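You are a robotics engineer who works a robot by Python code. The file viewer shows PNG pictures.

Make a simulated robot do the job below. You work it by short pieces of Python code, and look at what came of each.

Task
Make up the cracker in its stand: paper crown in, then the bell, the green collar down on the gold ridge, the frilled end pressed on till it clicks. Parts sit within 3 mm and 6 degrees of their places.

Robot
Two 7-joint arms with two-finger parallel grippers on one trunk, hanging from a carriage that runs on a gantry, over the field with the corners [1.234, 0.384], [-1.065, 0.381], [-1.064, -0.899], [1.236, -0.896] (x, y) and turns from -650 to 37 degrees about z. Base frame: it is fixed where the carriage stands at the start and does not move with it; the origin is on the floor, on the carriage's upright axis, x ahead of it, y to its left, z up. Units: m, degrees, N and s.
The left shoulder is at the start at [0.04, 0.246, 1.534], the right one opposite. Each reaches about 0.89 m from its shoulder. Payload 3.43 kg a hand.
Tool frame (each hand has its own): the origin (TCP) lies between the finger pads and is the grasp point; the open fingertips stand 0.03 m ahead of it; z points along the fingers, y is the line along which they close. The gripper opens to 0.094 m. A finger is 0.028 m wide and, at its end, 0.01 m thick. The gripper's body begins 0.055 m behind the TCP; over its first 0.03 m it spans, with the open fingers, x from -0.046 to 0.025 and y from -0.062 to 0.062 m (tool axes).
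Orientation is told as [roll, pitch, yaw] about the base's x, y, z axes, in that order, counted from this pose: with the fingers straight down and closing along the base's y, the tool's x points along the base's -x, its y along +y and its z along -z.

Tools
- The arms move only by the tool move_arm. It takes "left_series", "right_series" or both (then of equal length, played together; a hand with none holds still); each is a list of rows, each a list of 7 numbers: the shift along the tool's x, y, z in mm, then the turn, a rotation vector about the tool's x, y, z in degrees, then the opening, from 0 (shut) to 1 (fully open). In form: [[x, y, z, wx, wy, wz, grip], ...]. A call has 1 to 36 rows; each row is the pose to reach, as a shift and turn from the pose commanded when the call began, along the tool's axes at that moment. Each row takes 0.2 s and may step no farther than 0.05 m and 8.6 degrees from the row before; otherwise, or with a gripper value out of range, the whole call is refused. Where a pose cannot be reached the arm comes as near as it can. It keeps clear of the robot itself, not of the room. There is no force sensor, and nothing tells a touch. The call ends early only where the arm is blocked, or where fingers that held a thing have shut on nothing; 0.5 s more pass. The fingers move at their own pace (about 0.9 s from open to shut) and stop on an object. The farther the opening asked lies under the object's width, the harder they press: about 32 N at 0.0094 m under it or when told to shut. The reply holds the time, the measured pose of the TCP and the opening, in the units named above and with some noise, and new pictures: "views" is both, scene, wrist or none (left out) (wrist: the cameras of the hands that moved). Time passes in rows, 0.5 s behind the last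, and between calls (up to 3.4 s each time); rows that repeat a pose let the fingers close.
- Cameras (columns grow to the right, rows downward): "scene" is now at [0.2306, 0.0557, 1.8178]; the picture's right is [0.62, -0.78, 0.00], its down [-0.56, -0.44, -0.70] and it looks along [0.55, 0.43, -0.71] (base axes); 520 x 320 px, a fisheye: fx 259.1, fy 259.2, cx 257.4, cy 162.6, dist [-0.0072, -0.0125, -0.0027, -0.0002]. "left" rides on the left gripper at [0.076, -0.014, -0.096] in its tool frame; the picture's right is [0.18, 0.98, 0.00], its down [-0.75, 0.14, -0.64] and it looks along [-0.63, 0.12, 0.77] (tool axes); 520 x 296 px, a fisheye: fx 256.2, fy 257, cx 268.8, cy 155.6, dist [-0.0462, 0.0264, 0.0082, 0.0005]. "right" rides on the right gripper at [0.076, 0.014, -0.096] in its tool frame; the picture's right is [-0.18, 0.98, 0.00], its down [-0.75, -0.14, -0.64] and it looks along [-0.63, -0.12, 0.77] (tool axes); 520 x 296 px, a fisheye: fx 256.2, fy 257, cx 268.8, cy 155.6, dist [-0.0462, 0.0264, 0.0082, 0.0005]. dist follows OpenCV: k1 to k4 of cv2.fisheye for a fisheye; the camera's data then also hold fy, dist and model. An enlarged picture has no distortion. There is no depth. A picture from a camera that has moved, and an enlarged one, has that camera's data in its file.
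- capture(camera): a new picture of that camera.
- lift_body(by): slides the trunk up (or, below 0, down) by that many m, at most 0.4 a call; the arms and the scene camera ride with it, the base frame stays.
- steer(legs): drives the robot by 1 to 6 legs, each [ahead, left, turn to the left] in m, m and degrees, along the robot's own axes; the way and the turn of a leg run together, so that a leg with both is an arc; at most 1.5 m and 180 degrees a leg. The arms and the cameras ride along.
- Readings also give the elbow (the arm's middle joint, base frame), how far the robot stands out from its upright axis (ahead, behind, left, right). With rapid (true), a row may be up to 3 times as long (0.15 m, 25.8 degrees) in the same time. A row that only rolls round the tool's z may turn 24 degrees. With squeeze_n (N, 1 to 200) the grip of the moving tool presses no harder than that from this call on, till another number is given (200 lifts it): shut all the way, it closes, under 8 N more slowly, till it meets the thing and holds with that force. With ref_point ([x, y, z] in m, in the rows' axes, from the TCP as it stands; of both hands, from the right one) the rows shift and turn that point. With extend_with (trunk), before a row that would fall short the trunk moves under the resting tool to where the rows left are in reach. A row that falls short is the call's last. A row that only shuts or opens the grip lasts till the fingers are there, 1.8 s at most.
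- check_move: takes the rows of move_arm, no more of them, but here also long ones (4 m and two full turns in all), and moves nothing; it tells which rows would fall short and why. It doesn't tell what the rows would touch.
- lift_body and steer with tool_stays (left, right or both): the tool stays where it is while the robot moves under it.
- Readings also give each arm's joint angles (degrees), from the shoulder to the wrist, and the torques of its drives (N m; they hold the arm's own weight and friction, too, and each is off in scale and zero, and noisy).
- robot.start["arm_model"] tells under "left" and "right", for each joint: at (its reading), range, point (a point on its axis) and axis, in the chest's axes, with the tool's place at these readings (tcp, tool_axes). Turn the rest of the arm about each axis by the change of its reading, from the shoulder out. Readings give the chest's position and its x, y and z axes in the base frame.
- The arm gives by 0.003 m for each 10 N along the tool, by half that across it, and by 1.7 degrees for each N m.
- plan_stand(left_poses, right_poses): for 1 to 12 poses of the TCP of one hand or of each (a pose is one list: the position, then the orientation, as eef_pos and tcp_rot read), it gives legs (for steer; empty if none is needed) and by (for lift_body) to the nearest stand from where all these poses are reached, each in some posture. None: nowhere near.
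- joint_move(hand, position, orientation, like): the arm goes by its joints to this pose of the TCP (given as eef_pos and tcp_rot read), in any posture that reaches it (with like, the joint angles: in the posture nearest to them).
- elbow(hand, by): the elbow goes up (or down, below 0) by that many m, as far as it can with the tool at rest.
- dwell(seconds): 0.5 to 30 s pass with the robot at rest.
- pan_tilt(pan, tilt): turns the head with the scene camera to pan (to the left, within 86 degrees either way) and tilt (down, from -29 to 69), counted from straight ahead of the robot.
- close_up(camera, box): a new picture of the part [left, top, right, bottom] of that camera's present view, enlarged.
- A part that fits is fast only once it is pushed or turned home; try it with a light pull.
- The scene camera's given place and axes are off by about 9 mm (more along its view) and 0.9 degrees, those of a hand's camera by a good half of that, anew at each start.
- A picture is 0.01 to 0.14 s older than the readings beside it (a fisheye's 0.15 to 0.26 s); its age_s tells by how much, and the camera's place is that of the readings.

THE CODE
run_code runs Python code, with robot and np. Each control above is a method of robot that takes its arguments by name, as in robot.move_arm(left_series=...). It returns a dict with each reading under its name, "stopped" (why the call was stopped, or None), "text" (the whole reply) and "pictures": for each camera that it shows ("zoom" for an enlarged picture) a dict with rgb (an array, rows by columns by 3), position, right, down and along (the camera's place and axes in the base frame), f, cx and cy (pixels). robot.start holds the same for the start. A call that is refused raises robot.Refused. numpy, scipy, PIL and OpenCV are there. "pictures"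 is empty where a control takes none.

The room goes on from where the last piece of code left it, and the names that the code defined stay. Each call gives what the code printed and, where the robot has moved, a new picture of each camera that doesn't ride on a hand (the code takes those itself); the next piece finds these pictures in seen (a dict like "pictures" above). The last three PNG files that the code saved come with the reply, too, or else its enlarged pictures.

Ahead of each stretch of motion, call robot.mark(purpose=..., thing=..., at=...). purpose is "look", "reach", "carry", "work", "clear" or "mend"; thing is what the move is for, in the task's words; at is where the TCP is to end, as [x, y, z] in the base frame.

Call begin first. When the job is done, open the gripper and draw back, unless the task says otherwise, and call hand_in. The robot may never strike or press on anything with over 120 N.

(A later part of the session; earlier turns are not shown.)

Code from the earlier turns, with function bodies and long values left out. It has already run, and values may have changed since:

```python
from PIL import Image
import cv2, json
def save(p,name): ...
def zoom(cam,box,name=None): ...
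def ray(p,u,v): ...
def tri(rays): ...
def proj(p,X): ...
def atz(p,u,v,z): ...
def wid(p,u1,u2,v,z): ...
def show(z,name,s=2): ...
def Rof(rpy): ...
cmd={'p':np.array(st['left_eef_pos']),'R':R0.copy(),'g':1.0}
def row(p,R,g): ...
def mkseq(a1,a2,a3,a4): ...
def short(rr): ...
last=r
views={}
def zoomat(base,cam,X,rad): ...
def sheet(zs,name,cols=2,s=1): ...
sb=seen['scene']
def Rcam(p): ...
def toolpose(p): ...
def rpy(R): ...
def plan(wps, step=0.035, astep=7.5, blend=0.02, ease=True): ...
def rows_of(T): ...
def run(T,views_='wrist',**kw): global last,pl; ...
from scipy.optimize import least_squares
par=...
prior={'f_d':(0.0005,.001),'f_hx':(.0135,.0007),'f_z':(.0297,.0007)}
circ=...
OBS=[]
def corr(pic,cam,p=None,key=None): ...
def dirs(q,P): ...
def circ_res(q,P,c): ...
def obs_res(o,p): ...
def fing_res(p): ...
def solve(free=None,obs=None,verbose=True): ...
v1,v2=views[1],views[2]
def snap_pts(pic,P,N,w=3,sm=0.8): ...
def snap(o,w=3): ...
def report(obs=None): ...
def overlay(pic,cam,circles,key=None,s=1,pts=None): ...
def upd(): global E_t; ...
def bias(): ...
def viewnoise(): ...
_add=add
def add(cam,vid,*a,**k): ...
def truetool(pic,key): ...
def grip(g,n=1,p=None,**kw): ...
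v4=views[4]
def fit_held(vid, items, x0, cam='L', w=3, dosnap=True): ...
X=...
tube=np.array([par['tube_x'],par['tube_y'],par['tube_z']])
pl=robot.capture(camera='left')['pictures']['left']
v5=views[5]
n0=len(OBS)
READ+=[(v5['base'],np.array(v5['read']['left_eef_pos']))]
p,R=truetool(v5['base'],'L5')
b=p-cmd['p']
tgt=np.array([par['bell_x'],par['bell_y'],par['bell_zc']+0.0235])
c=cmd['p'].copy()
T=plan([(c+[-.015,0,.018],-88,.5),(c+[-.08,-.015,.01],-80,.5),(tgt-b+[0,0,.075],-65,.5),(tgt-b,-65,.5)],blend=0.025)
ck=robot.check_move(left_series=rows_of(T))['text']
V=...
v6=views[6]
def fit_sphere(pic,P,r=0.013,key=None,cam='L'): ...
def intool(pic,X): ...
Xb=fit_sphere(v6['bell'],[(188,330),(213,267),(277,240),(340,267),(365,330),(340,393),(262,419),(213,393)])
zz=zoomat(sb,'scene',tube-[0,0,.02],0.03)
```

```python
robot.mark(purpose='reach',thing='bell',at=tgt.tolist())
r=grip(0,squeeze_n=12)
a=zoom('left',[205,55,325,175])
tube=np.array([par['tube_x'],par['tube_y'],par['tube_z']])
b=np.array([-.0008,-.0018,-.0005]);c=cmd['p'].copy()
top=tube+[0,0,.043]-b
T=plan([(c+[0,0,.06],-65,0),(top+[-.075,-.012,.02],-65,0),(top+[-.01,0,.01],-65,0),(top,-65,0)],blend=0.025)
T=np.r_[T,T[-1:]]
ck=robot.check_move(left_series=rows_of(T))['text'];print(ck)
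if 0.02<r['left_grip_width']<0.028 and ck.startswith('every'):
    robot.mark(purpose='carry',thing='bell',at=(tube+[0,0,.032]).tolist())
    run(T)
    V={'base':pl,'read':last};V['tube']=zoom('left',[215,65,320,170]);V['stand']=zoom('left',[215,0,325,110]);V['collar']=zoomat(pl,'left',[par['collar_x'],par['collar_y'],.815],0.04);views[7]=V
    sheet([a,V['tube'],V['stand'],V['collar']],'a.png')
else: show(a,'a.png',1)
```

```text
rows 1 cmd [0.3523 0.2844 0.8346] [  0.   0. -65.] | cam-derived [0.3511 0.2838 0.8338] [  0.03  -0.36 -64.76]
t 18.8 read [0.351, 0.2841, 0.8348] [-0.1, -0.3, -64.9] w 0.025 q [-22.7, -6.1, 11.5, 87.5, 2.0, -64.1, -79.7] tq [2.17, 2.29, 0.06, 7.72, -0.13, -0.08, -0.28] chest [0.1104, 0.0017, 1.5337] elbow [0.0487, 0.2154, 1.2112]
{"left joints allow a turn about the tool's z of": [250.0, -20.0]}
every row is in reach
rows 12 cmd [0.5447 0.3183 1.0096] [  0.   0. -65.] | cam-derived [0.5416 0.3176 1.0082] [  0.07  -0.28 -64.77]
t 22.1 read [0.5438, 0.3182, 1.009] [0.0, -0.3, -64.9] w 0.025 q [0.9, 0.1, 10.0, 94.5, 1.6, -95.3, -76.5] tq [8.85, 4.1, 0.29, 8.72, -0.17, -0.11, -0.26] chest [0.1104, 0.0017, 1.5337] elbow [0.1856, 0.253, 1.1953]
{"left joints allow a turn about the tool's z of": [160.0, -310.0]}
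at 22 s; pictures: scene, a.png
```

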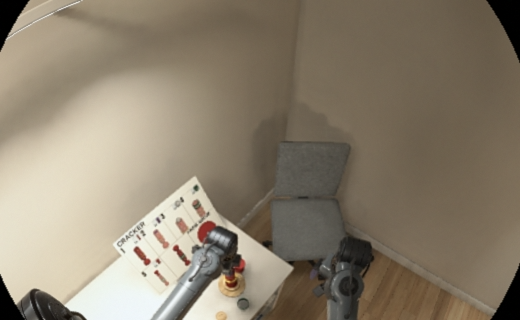

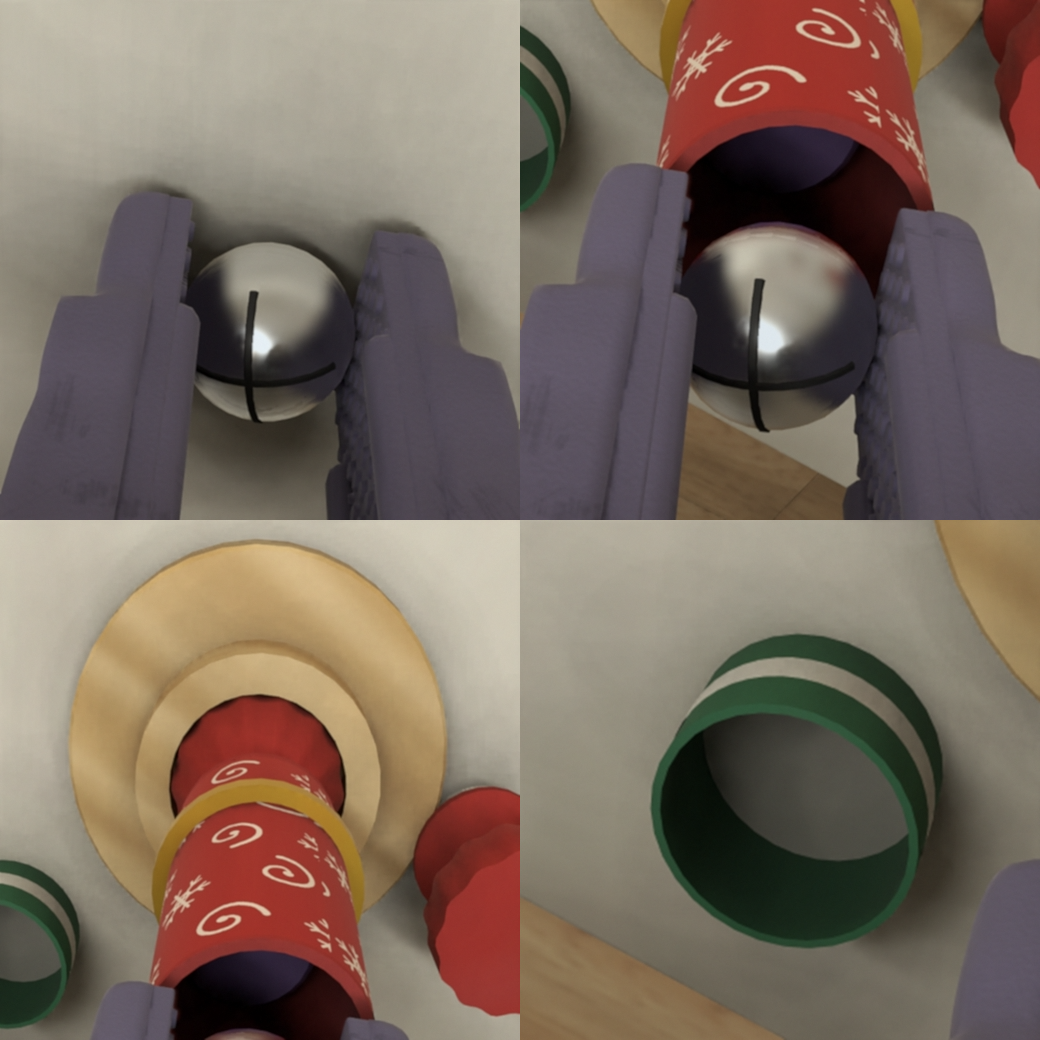

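```python
v7=views[7];n0=len(OBS)
add('L',7,v7['tube'],'tubeI',[(697,164),(735,137),(795,125),(855,141),(895,173),(912,200)],(520,0))
add('L',7,v7['stand'],'sockO',[(150,840),(135,775),(172,688),(260,652),(345,688),(381,775),(362,840)],(0,520))
add('L',7,v7['stand'],'sockI',[(170,782),(195,722),(260,694),(320,720),(346,785)],(0,520))
add('L',7,v7['collar'],'collarO',[(665,750),(651,805),(680,880),(745,935),(815,947),(885,920),(915,875)],(520,520))
add('L',7,v7['collar'],'collarI',[(661,805),(690,737),(765,713),(850,742),(900,800),(908,855),(875,918),(812,939),(745,926),(686,875)],(520,520))
add('L',7,v7['collar'],'collarB',[(725,662),(765,639),(810,635),(870,657),(915,700),(938,750)],(520,520))
READ+=[(v7['base'],np.array(v7['read']['left_eef_pos'])),(v6['base'],np.array(v6['read']['left_eef_pos']))]
add('L',6,v6['bell'],'bell',[(188,330),(213,267),(277,240),(340,267),(365,330),(340,393),(262,419),(213,393)])
for i in range(3): prior[f'L6t{i}']=(0,.0015)
for o in OBS[n0:]: snap(o)
solve();report(OBS[n0:]);upd();viewnoise()
tube=np.array([par['tube_x'],par['tube_y'],par['tube_z']])
Xb=fit_sphere(v7['tube'],np.array([(700,258),(735,231),(780,222),(825,236),(855,262),(845,402),(810,425),(740,424),(705,402)])-[520,0],key='L7')
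p,R=truetool(v7['base'],'L7');print('bell',Xb,R.T@(Xb-p),'tube',tube,'tool',p,rpy(R),'bias',p-cmd['p'])
Xc,_=fit_held(7,[(v7['tube'],np.array([(712,168),(745,187),(785,192),(825,179),(852,153)])-[520,0],0,.0145)],[.5435,.317,.92])
```

```text
cost 233.20087246103077 1855
tab 798.7±1.6; tube_x 543.9±0.5; tube_y 317.2±0.6; tube_z 966.9±1.3; tube_ri 17.9±0.1; tube_ro 20.0±0.1; stand_x 543.8±0.6; stand_y 317.2±0.6; sock_z 829.4±1.5; sock_ro 34.1±0.1; sock_ri 24.6±0.1; stand_z 810.0±1.6; stand_r 54.8±0.2; crown_x 539.9±0.6; crown_y 428.3±0.6; crown_z 855.7±1.5; crown_zs 853.7±1.5; crown_r 15.0±0.1; crown_rt 13.5±0.1; collar_x 507.5±0.6; collar_y 226.3±0.8; collar_z 828.7±1.5; collar_ro 22.3±0.1; collar_ri 20.7±0.1; bell_x 352.1±0.7; bell_y 282.6±0.8; bell_z 825.3±1.5; bell_zc 811.7±1.6; bell_r 13.0±0.1; frill_x 617.0±0.8; frill_y 337.9±0.8; frill_z 864.8±1.9; f_d 0.9±0.3; f_hx 13.7±0.2; f_z 29.7±0.7; et_x 76.4±0.4; et_y -15.7±0.3; et_z -96.2±0.3; Lt0 3.0±0.4; Lr0 -6.1±1.0; Lt1 -0.4±0.6; Lr1 -2.3±2.0; Lt2 -9.0±1.2; Lr2 2.0±2.3; Rt0 -1.3±2.6; Rr0 -8.2±4.3; Rt1 -3.4±2.3; Rr1 11.6±6.2; Rt2 5.0±2.4; Rr2 -10.6±5.7; St0 0.2±3.4; Sr0 1.3±3.3; St1 -6.1±2.9; Sr1 10.8±4.0; St2 -9.9±3.5; Sr2 -27.1±2.9; crown_zb 800.6±1.6; frill_r 24.0±0.2
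[('L7', 'tubeI', 0.2), ('L7', 'sockO', 0.3), ('L7', 'sockI', 0.2), ('L7', 'collarO', 0.2), ('L7', 'collarI', 0.3), ('L7', 'collarB', 0.2), ('L6', 'bell', 0.4)]
{'L0': [-0.04, -0.03, 0.42, -0.61, -0.51, -0.31], 'L1': [-0.73, 0.35, 0.23, 1.42, -0.5, 0.46], 'L2': [0.76, 0.4, -0.59, -1.29, 1.46, 1.2], 'L3': [-1.66, -0.18, 0.01, -0.02, -0.18, 0.02], 'L4': [-1.04, -1.48, -2.37, 1.29, -1.06, -0.25], 'L5': [-0.55, -0.58, -1.57, -0.44, -0.35, 0.04], 'L7': [-0.4, -0.03, 1.17, -0.32, 0.06, -1.13], 'L6': [-1.09, 0.15, 1.0, -0.04, -0.15, -0.02]}
bell [0.5422 0.3157 0.9858] [-0.0011 -0.0002  0.0218] tube [0.5439 0.3172 0.9669] tool [0.5418 0.3168 1.0076] [  0.038   -0.3098 -64.7195] bias [-0.0029 -0.0014 -0.002 ]
held [0.547  0.3087 0.9083] [0.12]
at 22 s; pictures: none, as the robot has not moved
```

```python
d=np.array([tube[0]-Xb[0],tube[1]-Xb[1],tube[2]+0.0325-p[2]]);print(d)
c=cmd['p'].copy()
robot.mark(purpose='carry',thing='bell',at=(p+d).tolist())
run(plan([(c+d,-65,0)],step=0.008))
a=zoom('left',[215,65,320,170])
def auto(vid,pic,name,a0,a1,w=10,cam='L'):
    # edge points of a known circle over an arc (degrees, base frame)
    q=corr(pic,cam,par,f'{cam}{vid}' if f'{cam}{vid}t0' in par else None);c=[par[k] for k in circ[name]] if isinstance(name,str) else name
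    aa=np.radians(np.linspace(a0,a1,40));P=proj(q,np.stack([c[0]+c[3]*np.cos(aa),c[1]+c[3]*np.sin(aa),0*aa+c[2]],1))
    return snap_pts(pic,P,circ_res(q,P,c)[1],w)
sheet([overlay(a,'L',['tubeI','tubeO'])],'a.png',1,2)
```

```text
[ 0.0017  0.0015 -0.0082]
rows 3 cmd [0.5464 0.3198 1.0014] [  0.   0. -65.] | cam-derived [0.545  0.3192 1.0011] [  0.04  -0.26 -64.69]
t 23.0 read [0.5449, 0.3195, 1.0013] [0.0, -0.2, -64.8] w 0.025 q [1.3, 0.1, 10.3, 92.9, 1.5, -94.2, -76.6] tq [9.47, 4.19, 0.46, 8.85, -0.24, 0.0, -0.31] chest [0.1103, 0.0017, 1.5337] elbow [0.1871, 0.2543, 1.1992]
{"left joints allow a turn about the tool's z of": [160.0, -310.0]}
at 23 s; pictures: scene, a.png
```

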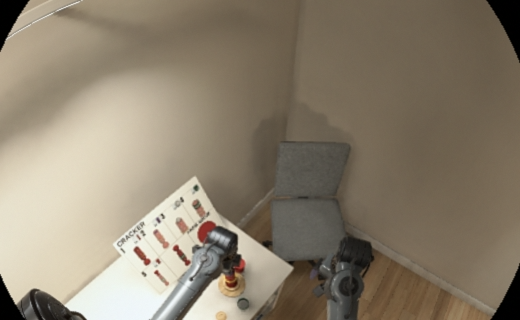

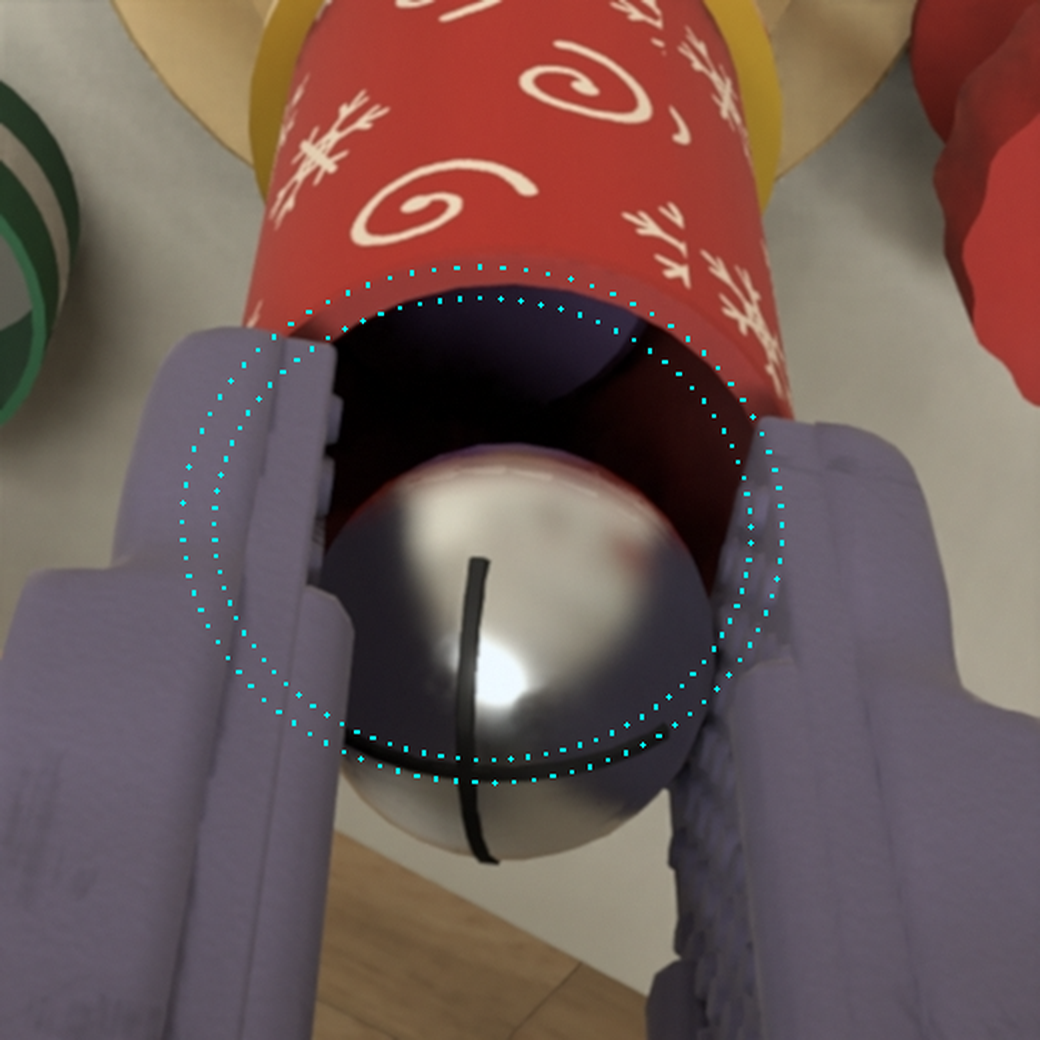

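```python
robot.mark(purpose='clear',thing='bell',at=(p+d).tolist())
grip(0.45)
b=np.array([-.0015,-.0008,-.0005]);c=cmd['p'].copy()
tgt=np.array([par['collar_x'],par['collar_y'],par['tab']+0.039])
T=plan([(c+[-.005,-.012,.015],-65,.5),([tgt[0]-b[0],tgt[1]-b[1],c[2]],-65,.7),(tgt-b+[0,0,.05],-65,.7),(tgt-b,-65,.7)],blend=0.022)
ck=robot.check_move(left_series=rows_of(T))['text'];print(ck);print(T[:,:3])
if ck.startswith('every'):
    robot.mark(purpose='reach',thing='green collar',at=tgt.tolist())
    run(T)
    V={'base':pl,'read':last};V['collar']=zoom('left',[200,55,335,190]);V['s']=zoomat(sb,'scene',tube-[0,0,.02],0.06);views[8]=V
    sheet([V['collar'],V['s']],'a.png')
```

```text
rows 1 cmd [0.5464 0.3198 1.0014] [  0.   0. -65.] | cam-derived [0.5447 0.3179 1.0003] [ -0.02  -0.32 -65.28]
t 23.7 read [0.545, 0.3196, 1.0013] [0.0, -0.2, -65.2] w 0.0418 q [1.3, 0.1, 10.3, 92.9, 1.2, -94.2, -77.0] tq [8.91, 3.48, 0.06, 8.95, -0.14, -0.07, -0.28] chest [0.1104, 0.0017, 1.5337] elbow [0.1871, 0.2543, 1.1992]
{"left joints allow a turn about the tool's z of": [160.0, -310.0]}
every row is in reach
[[0.5426 0.3105 1.0092]
 [0.5333 0.2876 1.0127]
 [0.5216 0.2585 1.0073]
 [0.5108 0.2316 0.9962]
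 [0.509  0.2271 0.9654]
 [0.509  0.2271 0.9336]
 [0.509  0.2271 0.9018]
 [0.509  0.2271 0.87  ]
 [0.509  0.2271 0.8488]
 [0.509  0.2271 0.8382]]
rows 10 cmd [0.509  0.2271 0.8382] [  0.   0. -65.] | cam-derived [0.5078 0.2242 0.8389] [ -0.01  -0.14 -64.85]
t 26.1 read [0.5076, 0.2251, 0.8386] [0.0, -0.1, -65.0] w 0.065 q [0.8, -2.1, -1.8, 66.7, 5.3, -67.5, -68.3] tq [8.65, 1.35, 0.07, 7.66, -0.21, 0.01, -0.27] chest [0.1103, 0.0017, 1.5335] elbow [0.1867, 0.2335, 1.1948]
{"left joints allow a turn about the tool's z of": [260.0, -50.0]}
at 26 s; pictures: scene, a.png
```

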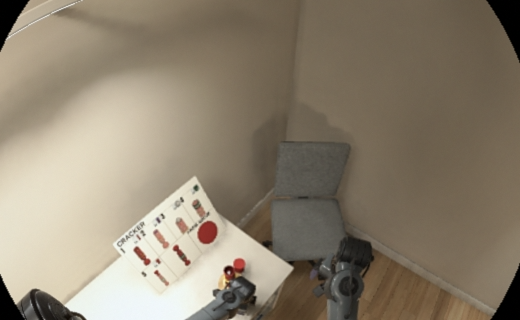

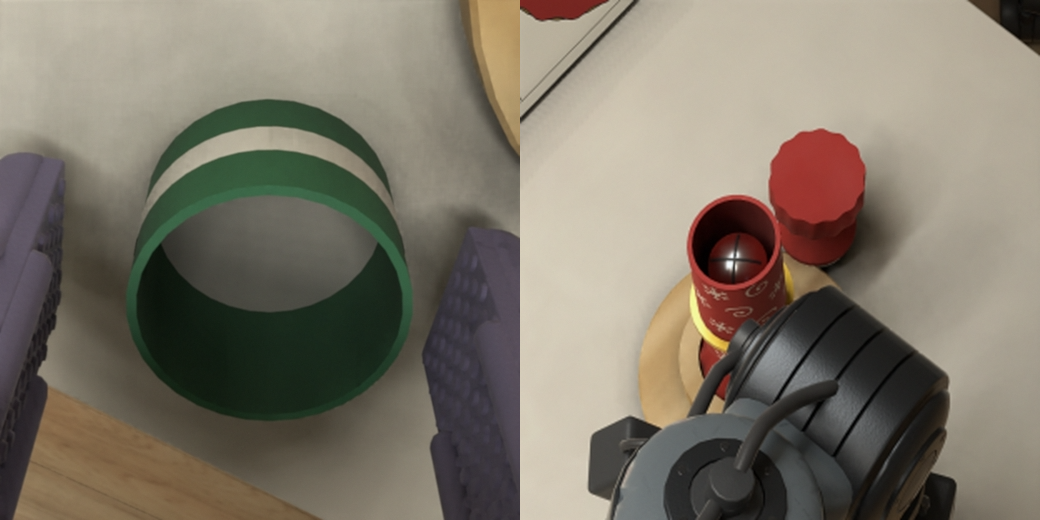

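```python
v8=views[8];n0=len(OBS)
add('L',8,v8['collar'],'collarI',[(136,300),(155,245),(205,208),(270,195),(335,210),(385,250),(403,305),(385,360),(335,400),(268,413),(200,398),(152,355)])
add('L',8,v8['collar'],'collarO',[(127,300),(143,360),(195,405),(268,420),(340,406),(393,365),(412,305)])
add('L',8,v8['collar'],'collarB',[(160,160),(200,118),(270,99),(340,118),(378,162)])
circ['collarBI']=('collar_x','collar_y','tab','collar_ri')
add('L',8,v8['collar'],'collarBI',[(170,255),(210,296),(270,312),(330,297),(368,260)])
READ+=[(v8['base'],np.array(v8['read']['left_eef_pos']))]
for i in range(3): prior[f'L8t{i}']=(0,.0015)
for o in OBS[n0:]: snap(o)
solve();report(OBS[n0:]);upd()
p,R=truetool(v8['base'],'L8');print(R.T@(np.array([par['collar_x'],par['collar_y'],par['collar_z']])-p),p,rpy(R),p-cmd['p'])
zz=zoomat(sb,'scene',tube-[0,0,.02],0.03)
sheet([overlay(zz,'S',['tubeI']+[(par['tube_x'],par['tube_y'],zc_,.013) for zc_ in (.933,)],'S1')],'a.png',1,2)
```

```text
cost 236.41042258264284 2009
tab 798.1±1.5; tube_x 544.0±0.5; tube_y 317.1±0.6; tube_z 966.5±1.3; tube_ri 18.0±0.1; tube_ro 20.1±0.1; stand_x 544.0±0.5; stand_y 317.2±0.6; sock_z 828.8±1.4; sock_ro 34.1±0.1; sock_ri 24.7±0.1; stand_z 809.4±1.5; stand_r 54.9±0.2; crown_x 540.0±0.6; crown_y 428.4±0.5; crown_z 855.1±1.4; crown_zs 853.2±1.5; crown_r 15.0±0.1; crown_rt 13.5±0.1; collar_x 507.6±0.6; collar_y 226.1±0.7; collar_z 828.1±1.5; collar_ro 22.3±0.1; collar_ri 20.7±0.1; bell_x 352.0±0.7; bell_y 282.4±0.7; bell_z 824.7±1.5; bell_zc 811.1±1.5; bell_r 13.0±0.1; frill_x 617.3±0.8; frill_y 338.0±0.7; frill_z 864.2±1.8; f_d 0.9±0.3; f_hx 13.7±0.2; f_z 29.7±0.7; et_x 76.3±0.3; et_y -15.7±0.3; et_z -96.2±0.3; Lt0 3.0±0.4; Lr0 -6.0±1.0; Lt1 -0.5±0.6; Lr1 -2.0±1.9; Lt2 -9.0±1.2; Lr2 1.8±2.2; Rt0 -1.5±2.6; Rr0 -8.4±4.3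; Rt1 -3.3±2.3; Rr1 11.4±6.2; Rt2 5.0±2.4; Rr2 -10.9±5.7; St0 0.3±3.4; Sr0 1.3±3.3; St1 -6.4±2.9; Sr1 10.7±4.0; St2 -10.5±3.4; Sr2 -27.4±2.8; crown_zb 800.0±1.6; frill_r 24.1±0.2
[('L8', 'collarI', 0.2), ('L8', 'collarO', 0.2), ('L8', 'collarB', 0.2), ('L8', 'collarBI', 0.2)]
[0.0022 0.0015 0.0127] [0.5072 0.2235 0.8408] [ -0.0103  -0.134  -64.8513] [-0.0018 -0.0036  0.0026]
at 26 s; pictures: a.png
```

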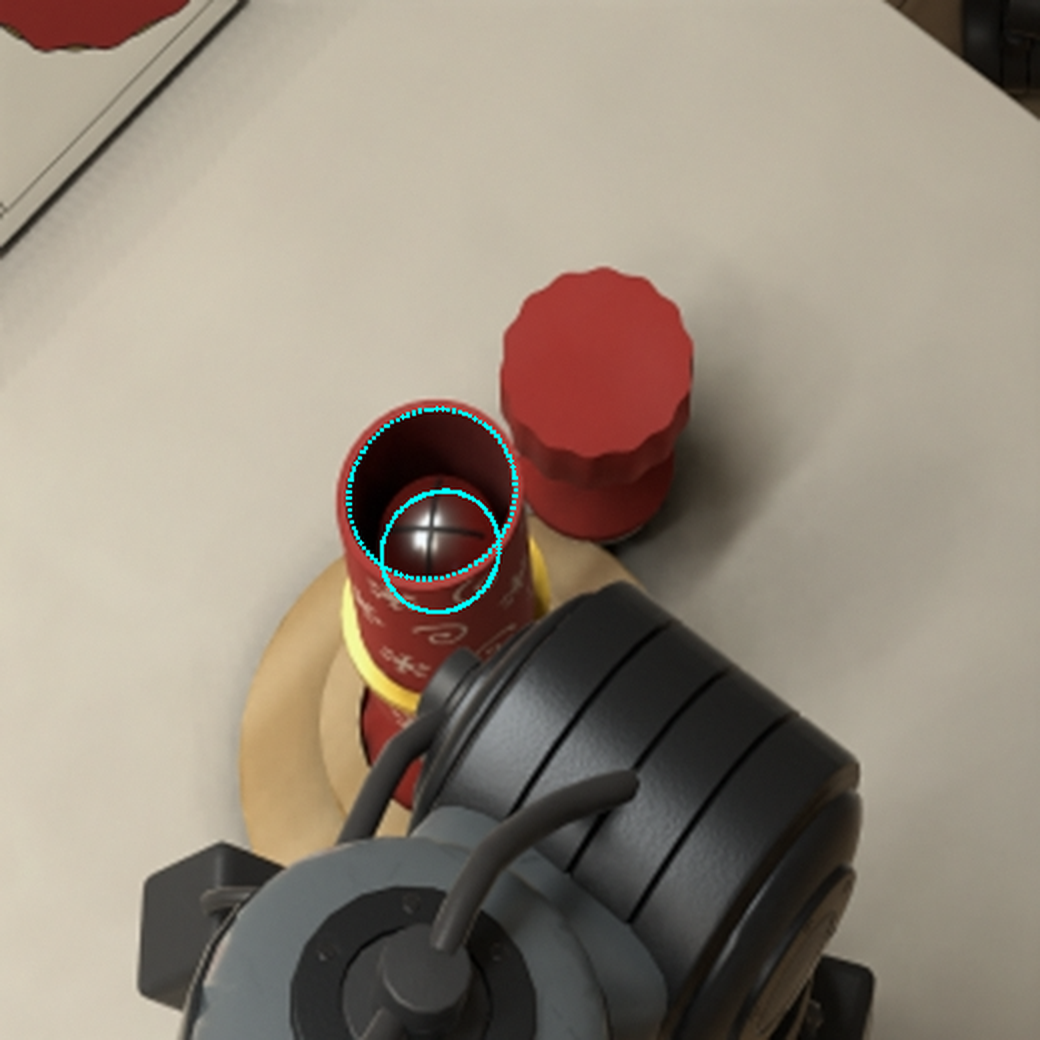

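```python
robot.mark(purpose='reach',thing='green collar',at=tgt.tolist())
r=grip(0,squeeze_n=14)
a=zoom('left',[200,55,335,190])
tube=np.array([par['tube_x'],par['tube_y'],par['tube_z']])
b=np.array([-.0018,-.0018,-.001]);c=cmd['p'].copy()
top=tube+[0,0,.007]-cmd['R']@np.array([.0015,0,.041])-b
T=plan([([c[0],c[1],top[2]-.01],-65,0),([c[0]+.006,c[1]+.015,top[2]+.016],-65,0),(top+[-.002,-.005,.012],-65,0),(top,-65,0)],blend=0.02)
T=np.r_[T,T[-1:]]
ck=robot.check_move(left_series=rows_of(T))['text'];print(ck)
if 0.04<r['left_grip_width']<0.047 and ck.startswith('every'):
    robot.mark(purpose='carry',thing='green collar',at=[tube[0],tube[1],0.943])
    run(T)
    V={'base':pl,'read':last};V['tube']=zoom('left',[210,60,328,178]);V['stand']=zoom('left',[215,0,325,110]);V['frill']=zoomat(pl,'left',[par['frill_x'],par['frill_y'],.835],0.05);views[9]=V
    sheet([a,V['frill'],V['stand'],zoomat(sb,'scene',tube,0.06)],'a.png');show(V['tube'],'b.png')
else: show(a,'a.png',1)
```

```text
rows 1 cmd [0.509  0.2271 0.8382] [  0.   0. -65.] | cam-derived [0.508  0.2243 0.8388] [  0.02  -0.17 -64.84]
t 27.7 read [0.5078, 0.2251, 0.8385] [0.0, -0.1, -65.0] w 0.0439 q [0.8, -2.1, -1.7, 66.7, 5.3, -67.4, -68.3] tq [8.29, 1.39, -0.03, 7.83, -0.1, -0.06, -0.24] chest [0.1104, 0.0017, 1.5335] elbow [0.1867, 0.2335, 1.1948]
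{"left joints allow a turn about the tool's z of": [260.0, -50.0]}
every row is in reach
rows 11 cmd [0.5464 0.3176 1.0155] [  0.   0. -65.] | cam-derived [0.5443 0.315  1.017 ] [ -0.02  -0.02 -64.87]
t 30.1 read [0.5438, 0.3166, 1.0161] [0.0, -0.1, -65.1] w 0.0437 q [1.2, 0.3, 9.4, 95.5, 2.0, -96.7, -76.5] tq [8.69, 3.97, 0.02, 8.99, -0.08, 0.02, -0.24] chest [0.1103, 0.0017, 1.5335] elbow [0.1878, 0.2567, 1.194]
{"left joints allow a turn about the tool's z of": [150.0, -300.0]}
at 30 s; pictures: scene, a.png, b.png
```

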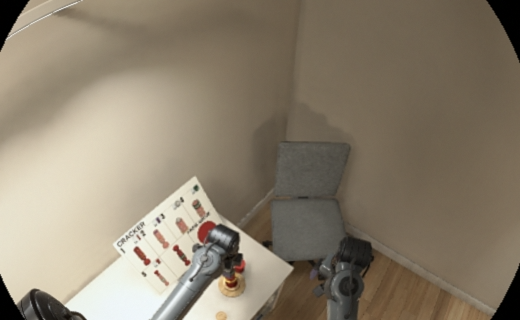

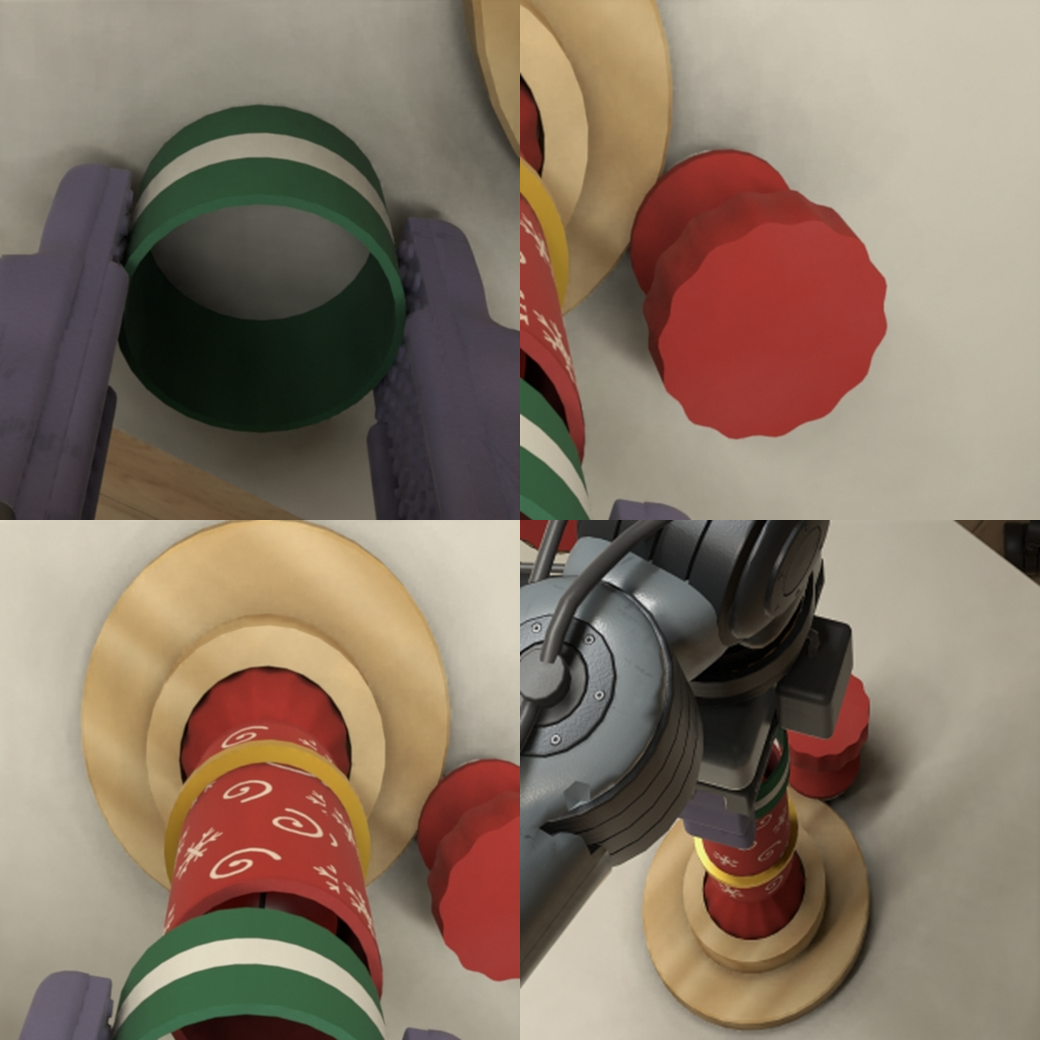

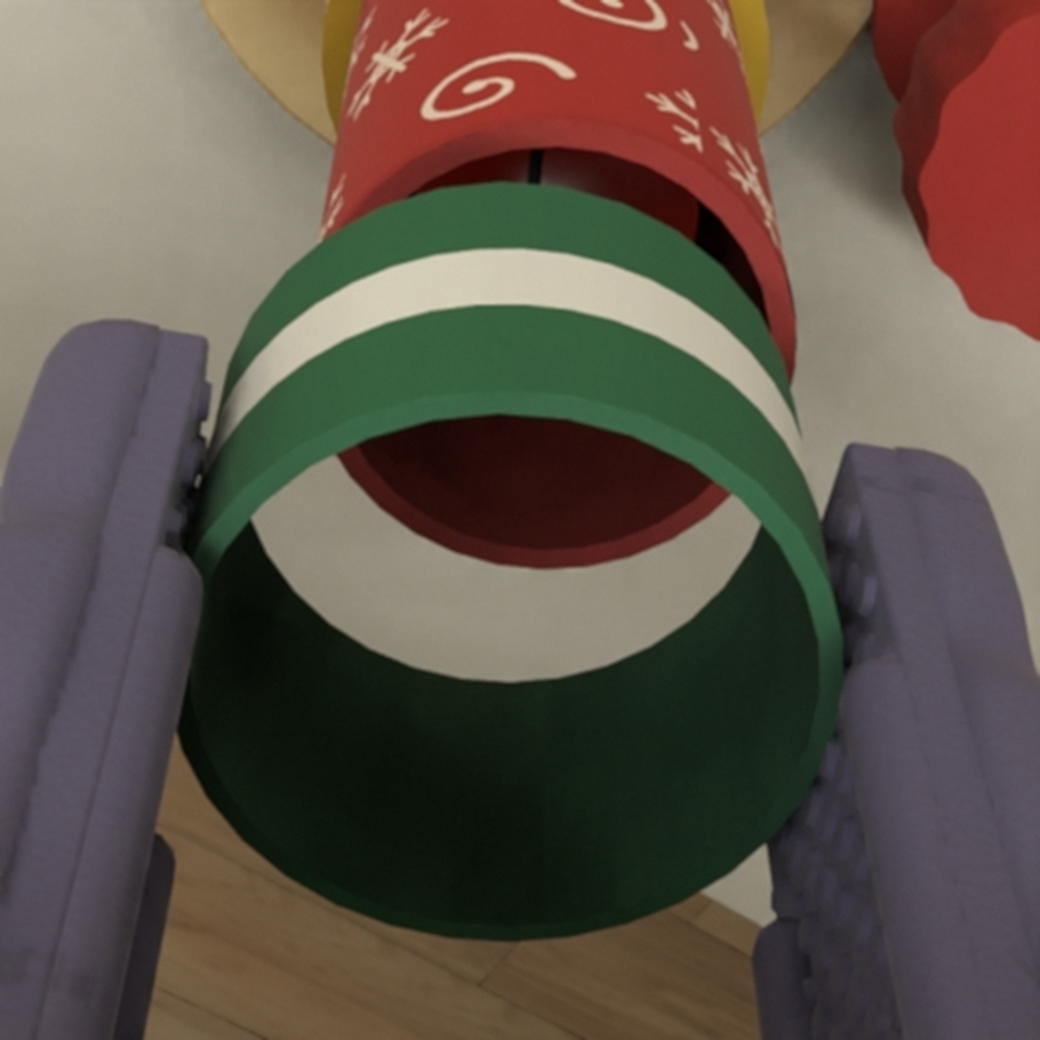

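```python
v9=views[9];n0=len(OBS)
add('L',9,v9['tube'],'tubeI',[(425,187),(485,158),(555,147),(635,161),(705,205),(750,262),(763,300)],s=2)
add('L',9,v9['tube'],'tubeI',[(368,458),(415,508),(480,540),(545,549),(620,537),(695,495)],s=2)
add('L',9,v9['tube'],'tubeO',[(345,466),(400,523),(475,559),(545,569),(630,555),(720,503)],s=2)
add('L',9,v9['stand'],'sockO',[(158,810),(146,750),(182,661),(267,624),(350,661),(385,750),(373,805)],(0,520))
add('L',9,v9['stand'],'sockI',[(180,752),(205,692),(267,666),(328,692),(352,755)],(0,520))
add('L',9,v9['frill'],'frillTips',[(856,239),(886,281),(887,325),(864,379),(829,414),(776,436),(733,438),(692,420),(667,375),(659,343),(672,290),(699,252),(754,223),(809,220)],(520,0));OBS[-1]['snapped']=True;OBS[-1]['sig']=2
READ+=[(v9['base'],np.array(v9['read']['left_eef_pos']))]
for o in OBS[n0:]: snap(o)
solve();report(OBS[n0:]);upd()
tube=np.array([par['tube_x'],par['tube_y'],par['tube_z']])
p,R=truetool(v9['base'],'L9');print('tool',p,rpy(R),'bias',p-cmd['p'])
H=par['collar_z']-par['tab'];hf=lambda L:(np.array(L)+.5)/2-.5
Xk,I=fit_held(9,[(v9['tube'],hf([(250,320),(320,245),(410,197),(520,182),(630,205),(720,268),(780,350)]),0,par['collar_ro']),
 (v9['tube'],hf([(256,535),(320,618),(410,668),(510,682),(610,666),(700,612),(755,540)]),0,par['collar_ri']),
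 (v9['tube'],hf([(255,512),(335,455),(420,424),(520,414),(630,437),(730,495),(790,565),(817,640)]),H,par['collar_ri']),
 (v9['tube'],hf([(195,775),(270,862),(380,922),(500,941),(620,925),(740,870)]),H,par['collar_ro'])],[.542,.315,.976])
def fit_tilt(I,X0):
    def f(x):
        Rr=cv2.Rodrigues(np.array([x[3],x[4],0.]))[0];out=[]
        for q,P,dz,r_ in I:
            q2=dict(q);q2['position']=Rr.T@(q['position']-x[:3])
            for k in('right','down','along'):q2[k]=Rr.T@q[k]
            out.append(circ_res(q2,P,[0,0,dz,r_])[0])
        return np.concatenate(out)
    s=least_squares(f,np.r_[X0,0,0],x_scale=1e-3,loss='soft_l1');print('tilt fit',s.x[:3],np.degrees(s.x[3:]),np.sqrt(np.mean(s.fun**2)));return s.x
xt=fit_tilt(I,Xk);kt=R.T@(xt[:3]-p);print('in tool',kt,'offset to tube',tube-xt[:3])
```

```text
cost 259.6913868942662 2192
tab 797.6±1.5; tube_x 544.2±0.5; tube_y 317.4±0.6; tube_z 965.9±1.3; tube_ri 17.9±0.1; tube_ro 20.0±0.1; stand_x 544.2±0.5; stand_y 317.6±0.6; sock_z 828.3±1.4; sock_ro 34.1±0.1; sock_ri 24.6±0.1; stand_z 808.9±1.5; stand_r 54.9±0.2; crown_x 540.1±0.6; crown_y 428.7±0.5; crown_z 854.6±1.4; crown_zs 852.6±1.4; crown_r 15.0±0.1; crown_rt 13.5±0.1; collar_x 507.9±0.6; collar_y 226.5±0.7; collar_z 827.6±1.4; collar_ro 22.3±0.1; collar_ri 20.7±0.1; bell_x 352.4±0.6; bell_y 282.6±0.7; bell_z 824.2±1.5; bell_zc 810.6±1.5; bell_r 13.0±0.1; frill_x 617.2±0.7; frill_y 338.5±0.7; frill_z 864.4±1.7; f_d 0.9±0.3; f_hx 13.7±0.2; f_z 29.7±0.7; et_x 76.1±0.3; et_y -15.7±0.3; et_z -96.3±0.3; Lt0 3.0±0.4; Lr0 -6.2±0.9; Lt1 -0.7±0.6; Lr1 -1.6±1.9; Lt2 -8.7±1.2; Lr2 0.9±2.2; Rt0 -1.2±2.6; Rr0 -8.3±4.4; Rt1 -3.6±2.3; Rr1 12.5±6.4; Rt2 6.1±2.4; Rr2 -11.2±5.8; St0 1.2±3.3; Sr0 1.9±3.2; St1 -5.6±2.8; Sr1 9.3±3.9; St2 -9.6±3.4; Sr2 -28.0±2.8; crown_zb 799.4±1.5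; frill_r 24.0±0.1
[('L9', 'tubeI', 0.7), ('L9', 'tubeI', 0.1), ('L9', 'tubeO', 0.3), ('L9', 'sockO', 0.2), ('L9', 'sockI', 0.1), ('L9', 'frillTips', 2.1)]
tool [0.5432 0.3125 1.0196] [ -0.1147  -0.1504 -64.8993] bias [-0.0032 -0.0051  0.0041]
held [0.5422 0.3145 0.9801] [0.69, 0.37, 0.6, 0.33]
tilt fit [0.5421 0.3145 0.9801] [0.0569 0.1792] 0.4435766185940823
in tool [ 0.0024 -0.0001  0.0395] offset to tube [ 0.0021  0.0029 -0.0142]
at 30 s; pictures: none, as the robot has not moved
```

```python
def locate(vid,pics_arcs,w0=25):
    # camera pose of this view from the tube's rim and the stand's socket
    key=f'L{vid}';global OBS
    OBS=[o for o in OBS if o['key']!=key];n0=len(OBS)
    for pic,name,P in pics_arcs: add('L',vid,pic,name,P)
    for o in OBS[n0:]: snap(o)
    for i in range(3): prior[f'{key}t{i}']=(0,.003)
    solve([f'{key}{a}{i}' for a in 'tr' for i in range(3)],OBS[n0:],False);report(OBS[n0:])
    p,R=truetool(pics_arcs[0][0],key);print('tool',p,rpy(R),'bias',p-cmd['p']);return p,R
r=robot.dwell(seconds=0.5);print(r['t'],r['left_eef_pos'],r['left_tcp_rot'])
pl=robot.capture(camera='left')['pictures']['left'];print(toolpose(pl)[0])
V={'base':pl,'read':r};V['tube']=zoom('left',[210,60,328,178]);V['stand']=zoom('left',[215,0,325,110]);views[10]=V
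show(V['tube'],'a.png');show(V['stand'],'b.png',1)
```

```text
30.6 [0.5437, 0.3166, 1.016] [0.0, -0.1, -65.0]
[0.5442 0.3152 1.0168]
at 31 s; pictures: scene, a.png, b.png
```

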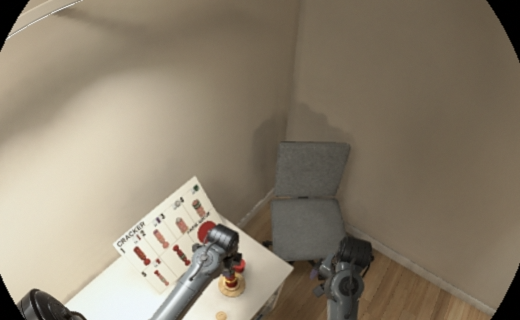

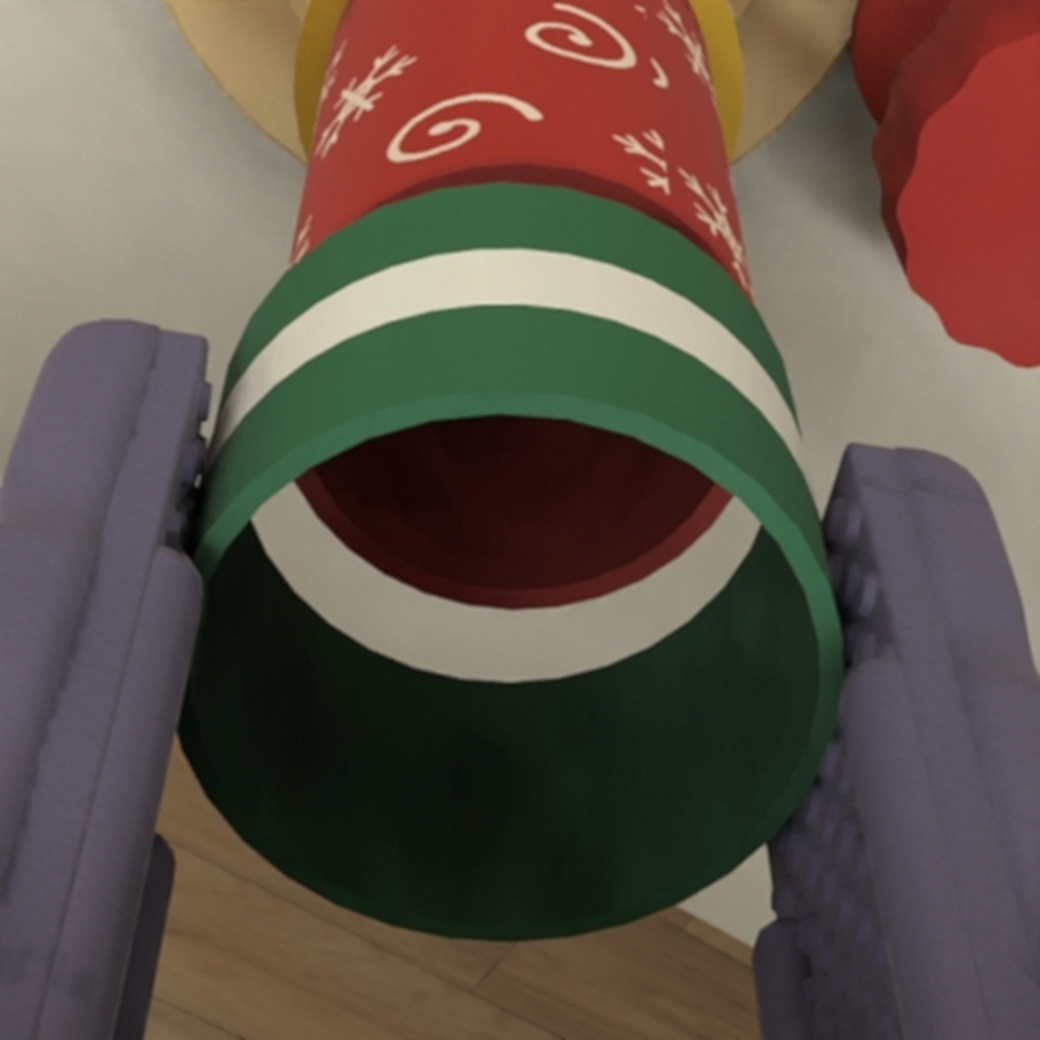

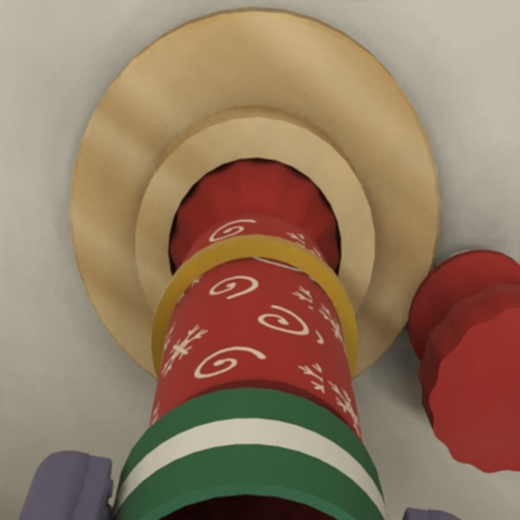

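```python
def add(cam,vid,*a,**k):
    new=f'{cam}{vid}t0' not in par
    _add(cam,vid,*a,**k)
    if new:
        for i in range(3): prior[f'{cam}{vid}t{i}']=(0,.0007);prior[f'{cam}{vid}r{i}']=(0,.0015)
v10=views[10]
p,R=locate(10,[(v10['tube'],'tubeO',hf([(303,495),(360,558),(440,598),(515,608),(600,595),(675,555),(722,508)])),(v10['tube'],'tubeI',hf([(322,485),(375,543),(445,579),(515,588),(595,575),(660,540),(703,495)])),
 (v10['stand'],'sockO',[(148,305),(135,243),(171,153),(256,116),(340,153),(375,243),(362,300)]),(v10['stand'],'sockI',[(169,245),(194,184),(256,158),(317,184),(341,247)])])
for v in(3,4,6,7,8,9):
    for i in range(3): prior[f'L{v}t{i}']=(0,.003)
for i in range(3): prior[f'L10t{i}']=(0,.0007)
solve();upd();viewnoise()
tube=np.array([par['tube_x'],par['tube_y'],par['tube_z']]);p,R=truetool(v10['base'],'L10');print(p,p-cmd['p'])
H=par['collar_z']-par['tab'];q=corr(v10['tube'],'L',par,'L10')
I=[(q,I[0][1],0,par['collar_ro']),(q,I[1][1],0,par['collar_ri']),(q,I[2][1],H,par['collar_ri']),(q,I[3][1],H,par['collar_ro'])]
xt=fit_tilt(I,Xk);kt=R.T@(xt[:3]-p);print('in tool',kt,'offset to tube',tube-xt[:3])
# the ridge's top
for zz_ in (.896,.898,.900):
    pass
sheet([overlay(v2['tube'],'L',[(tube[0],tube[1],.899,.0235)],'L2',2),overlay(v10['stand'],'L',[(tube[0],tube[1],.899,.0235)],'L10',2)][:1],'a.png',1,2)
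Image.fromarray(overlay(v2['tube'],'L',[(tube[0],tube[1],.899,.0235),(tube[0],tube[1],.899,.02)],'L2',2)).save('a.png')
```

```text
[('L10', 'tubeO', 0.3), ('L10', 'tubeI', 0.3), ('L10', 'sockO', 0.2), ('L10', 'sockI', 0.2)]
tool [0.5442 0.3154 1.0162] [  0.0472  -0.0158 -64.8558] bias [-0.0022 -0.0022  0.0007]
cost 247.43034370516904 2328
tab 797.5±1.7; tube_x 544.0±0.5; tube_y 317.1±0.6; tube_z 966.1±1.3; tube_ri 18.0±0.1; tube_ro 20.1±0.1; stand_x 544.0±0.6; stand_y 317.2±0.6; sock_z 828.3±1.6; sock_ro 34.2±0.1; sock_ri 24.7±0.1; stand_z 808.9±1.6; stand_r 54.9±0.2; crown_x 540.0±0.6; crown_y 428.5±0.5; crown_z 854.6±1.5; crown_zs 852.7±1.6; crown_r 15.0±0.1; crown_rt 13.5±0.1; collar_x 507.7±0.6; collar_y 226.0±0.8; collar_z 827.7±1.6; collar_ro 22.3±0.1; collar_ri 20.7±0.1; bell_x 351.8±0.7; bell_y 282.2±0.8; bell_z 824.2±1.6; bell_zc 810.6±1.7; bell_r 13.0±0.1; frill_x 617.2±0.8; frill_y 338.2±0.7; frill_z 864.6±1.8; f_d 1.0±0.3; f_hx 13.7±0.2; f_z 29.7±0.7; et_x 76.1±0.3; et_y -15.8±0.3; et_z -96.3±0.3; Lt0 3.1±0.4; Lr0 -6.4±0.9; Lt1 -0.8±0.6; Lr1 -1.8±2.1; Lt2 -9.2±1.2; Lr2 1.1±2.3; Rt0 -2.0±2.7; Rr0 -7.9±4.4; Rt1 -3.2±2.3; Rr1 12.5±6.4; Rt2 5.6±2.4; Rr2 -11.2±5.8; St0 1.8±3.4; Sr0 2.3±3.2; St1 -5.8±2.9; Sr1 9.1±4.0; St2 -11.8±3.7; Sr2 -27.7±2.9; crown_zb 799.5±1.7; frill_r 24.0±0.2
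{'L0': [0.02, -0.16, 0.41, -0.38, -0.37, -0.19], 'L1': [-0.65, 0.39, 0.35, 1.5, -0.19, 0.57], 'L2': [0.63, 0.19, -0.37, -1.01, 1.64, 1.25], 'L3': [-1.8, -0.63, 0.48, 0.1, 0.03, 0.13], 'L4': [-1.04, -1.35, -2.03, 1.74, -1.0, -0.22], 'L5': [-0.58, -0.56, -1.13, -0.05, -0.24, 0.11], 'L7': [-0.54, 0.06, 1.65, 0.14, 0.39, -1.06], 'L6': [-1.71, -0.14, 2.02, -0.0, -0.06, -0.01], 'L8': [-1.11, 1.56, -0.83, 0.4, 0.06, 0.08], 'L9': [-2.64, 3.1, -1.2, -1.93, -1.47, -1.19], 'L10': [-0.4, -0.17, 0.25, -0.62, 0.18, 0.34]}
[0.544  0.315  1.0165] [-0.0024 -0.0026  0.001 ]
tilt fit [0.5429 0.3172 0.9771] [0.2338 0.0874] 0.4428503949489609
in tool [ 0.0025 -0.0001  0.0394] offset to tube [ 0.0012 -0.0002 -0.011 ]
at 31 s; pictures: a.png
```

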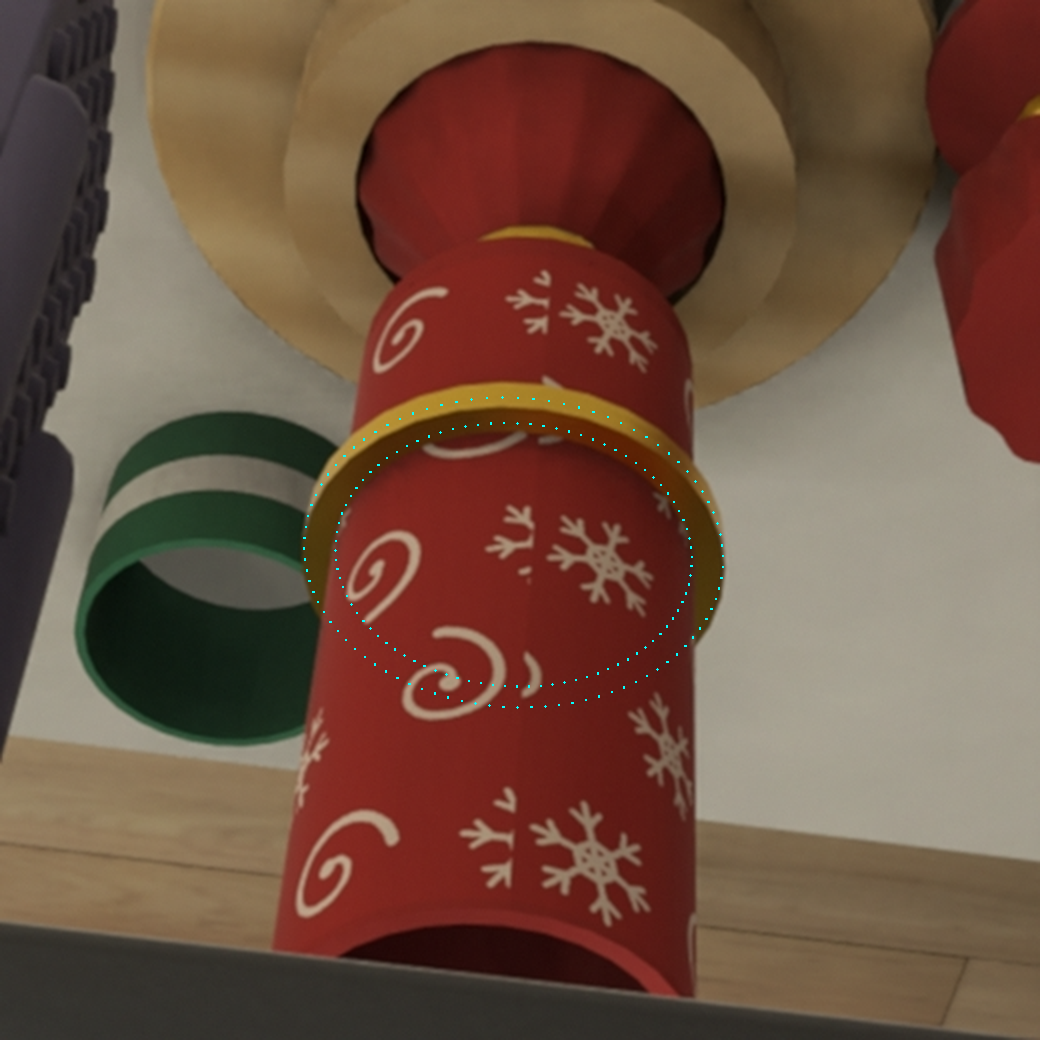

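```python
def settle():
    global pl,last
    last=robot.dwell(seconds=0.5);pl=robot.capture(camera='left')['pictures']['left'];print('settled',last['t'],last['left_eef_pos'],last['left_tcp_rot'],last['left_grip_width'],last['left_joint torques'],toolpose(pl)[0])
d=tube-xt[:3];c=cmd['p'].copy()
run(plan([(c+[d[0],d[1],d[2]+.0025],-65,0)],step=0.008));settle()
V={'base':pl,'read':last};V['tube']=zoom('left',[210,60,328,178]);V['stand']=zoom('left',[215,0,325,110]);views[11]=V
show(V['tube'],'a.png');show(V['stand'],'b.png',1)
```

```text
rows 3 cmd [0.5476 0.3174 1.007 ] [  0.   0. -65.] | cam-derived [0.5483 0.3156 1.0073] [ -0.    -0.09 -64.84]
t 31.5 read [0.5477, 0.3177, 1.0073] [0.0, -0.1, -65.0] w 0.0437 q [1.7, 0.4, 9.4, 93.6, 1.9, -95.2, -76.4] tq [9.46, 4.24, 0.27, 8.81, -0.15, -0.07, -0.25] chest [0.1104, 0.0017, 1.5335] elbow [0.1885, 0.2544, 1.1953]
{"left joints allow a turn about the tool's z of": [160.0, -310.0]}
settled 32.0 [0.5476, 0.3177, 1.0073] [0.0, -0.1, -65.0] 0.0437 [9.06, 3.92, 0.37, 8.95, -0.08, -0.1, -0.25] [0.5482 0.3158 1.0074]
at 32 s; pictures: scene, a.png, b.png
```

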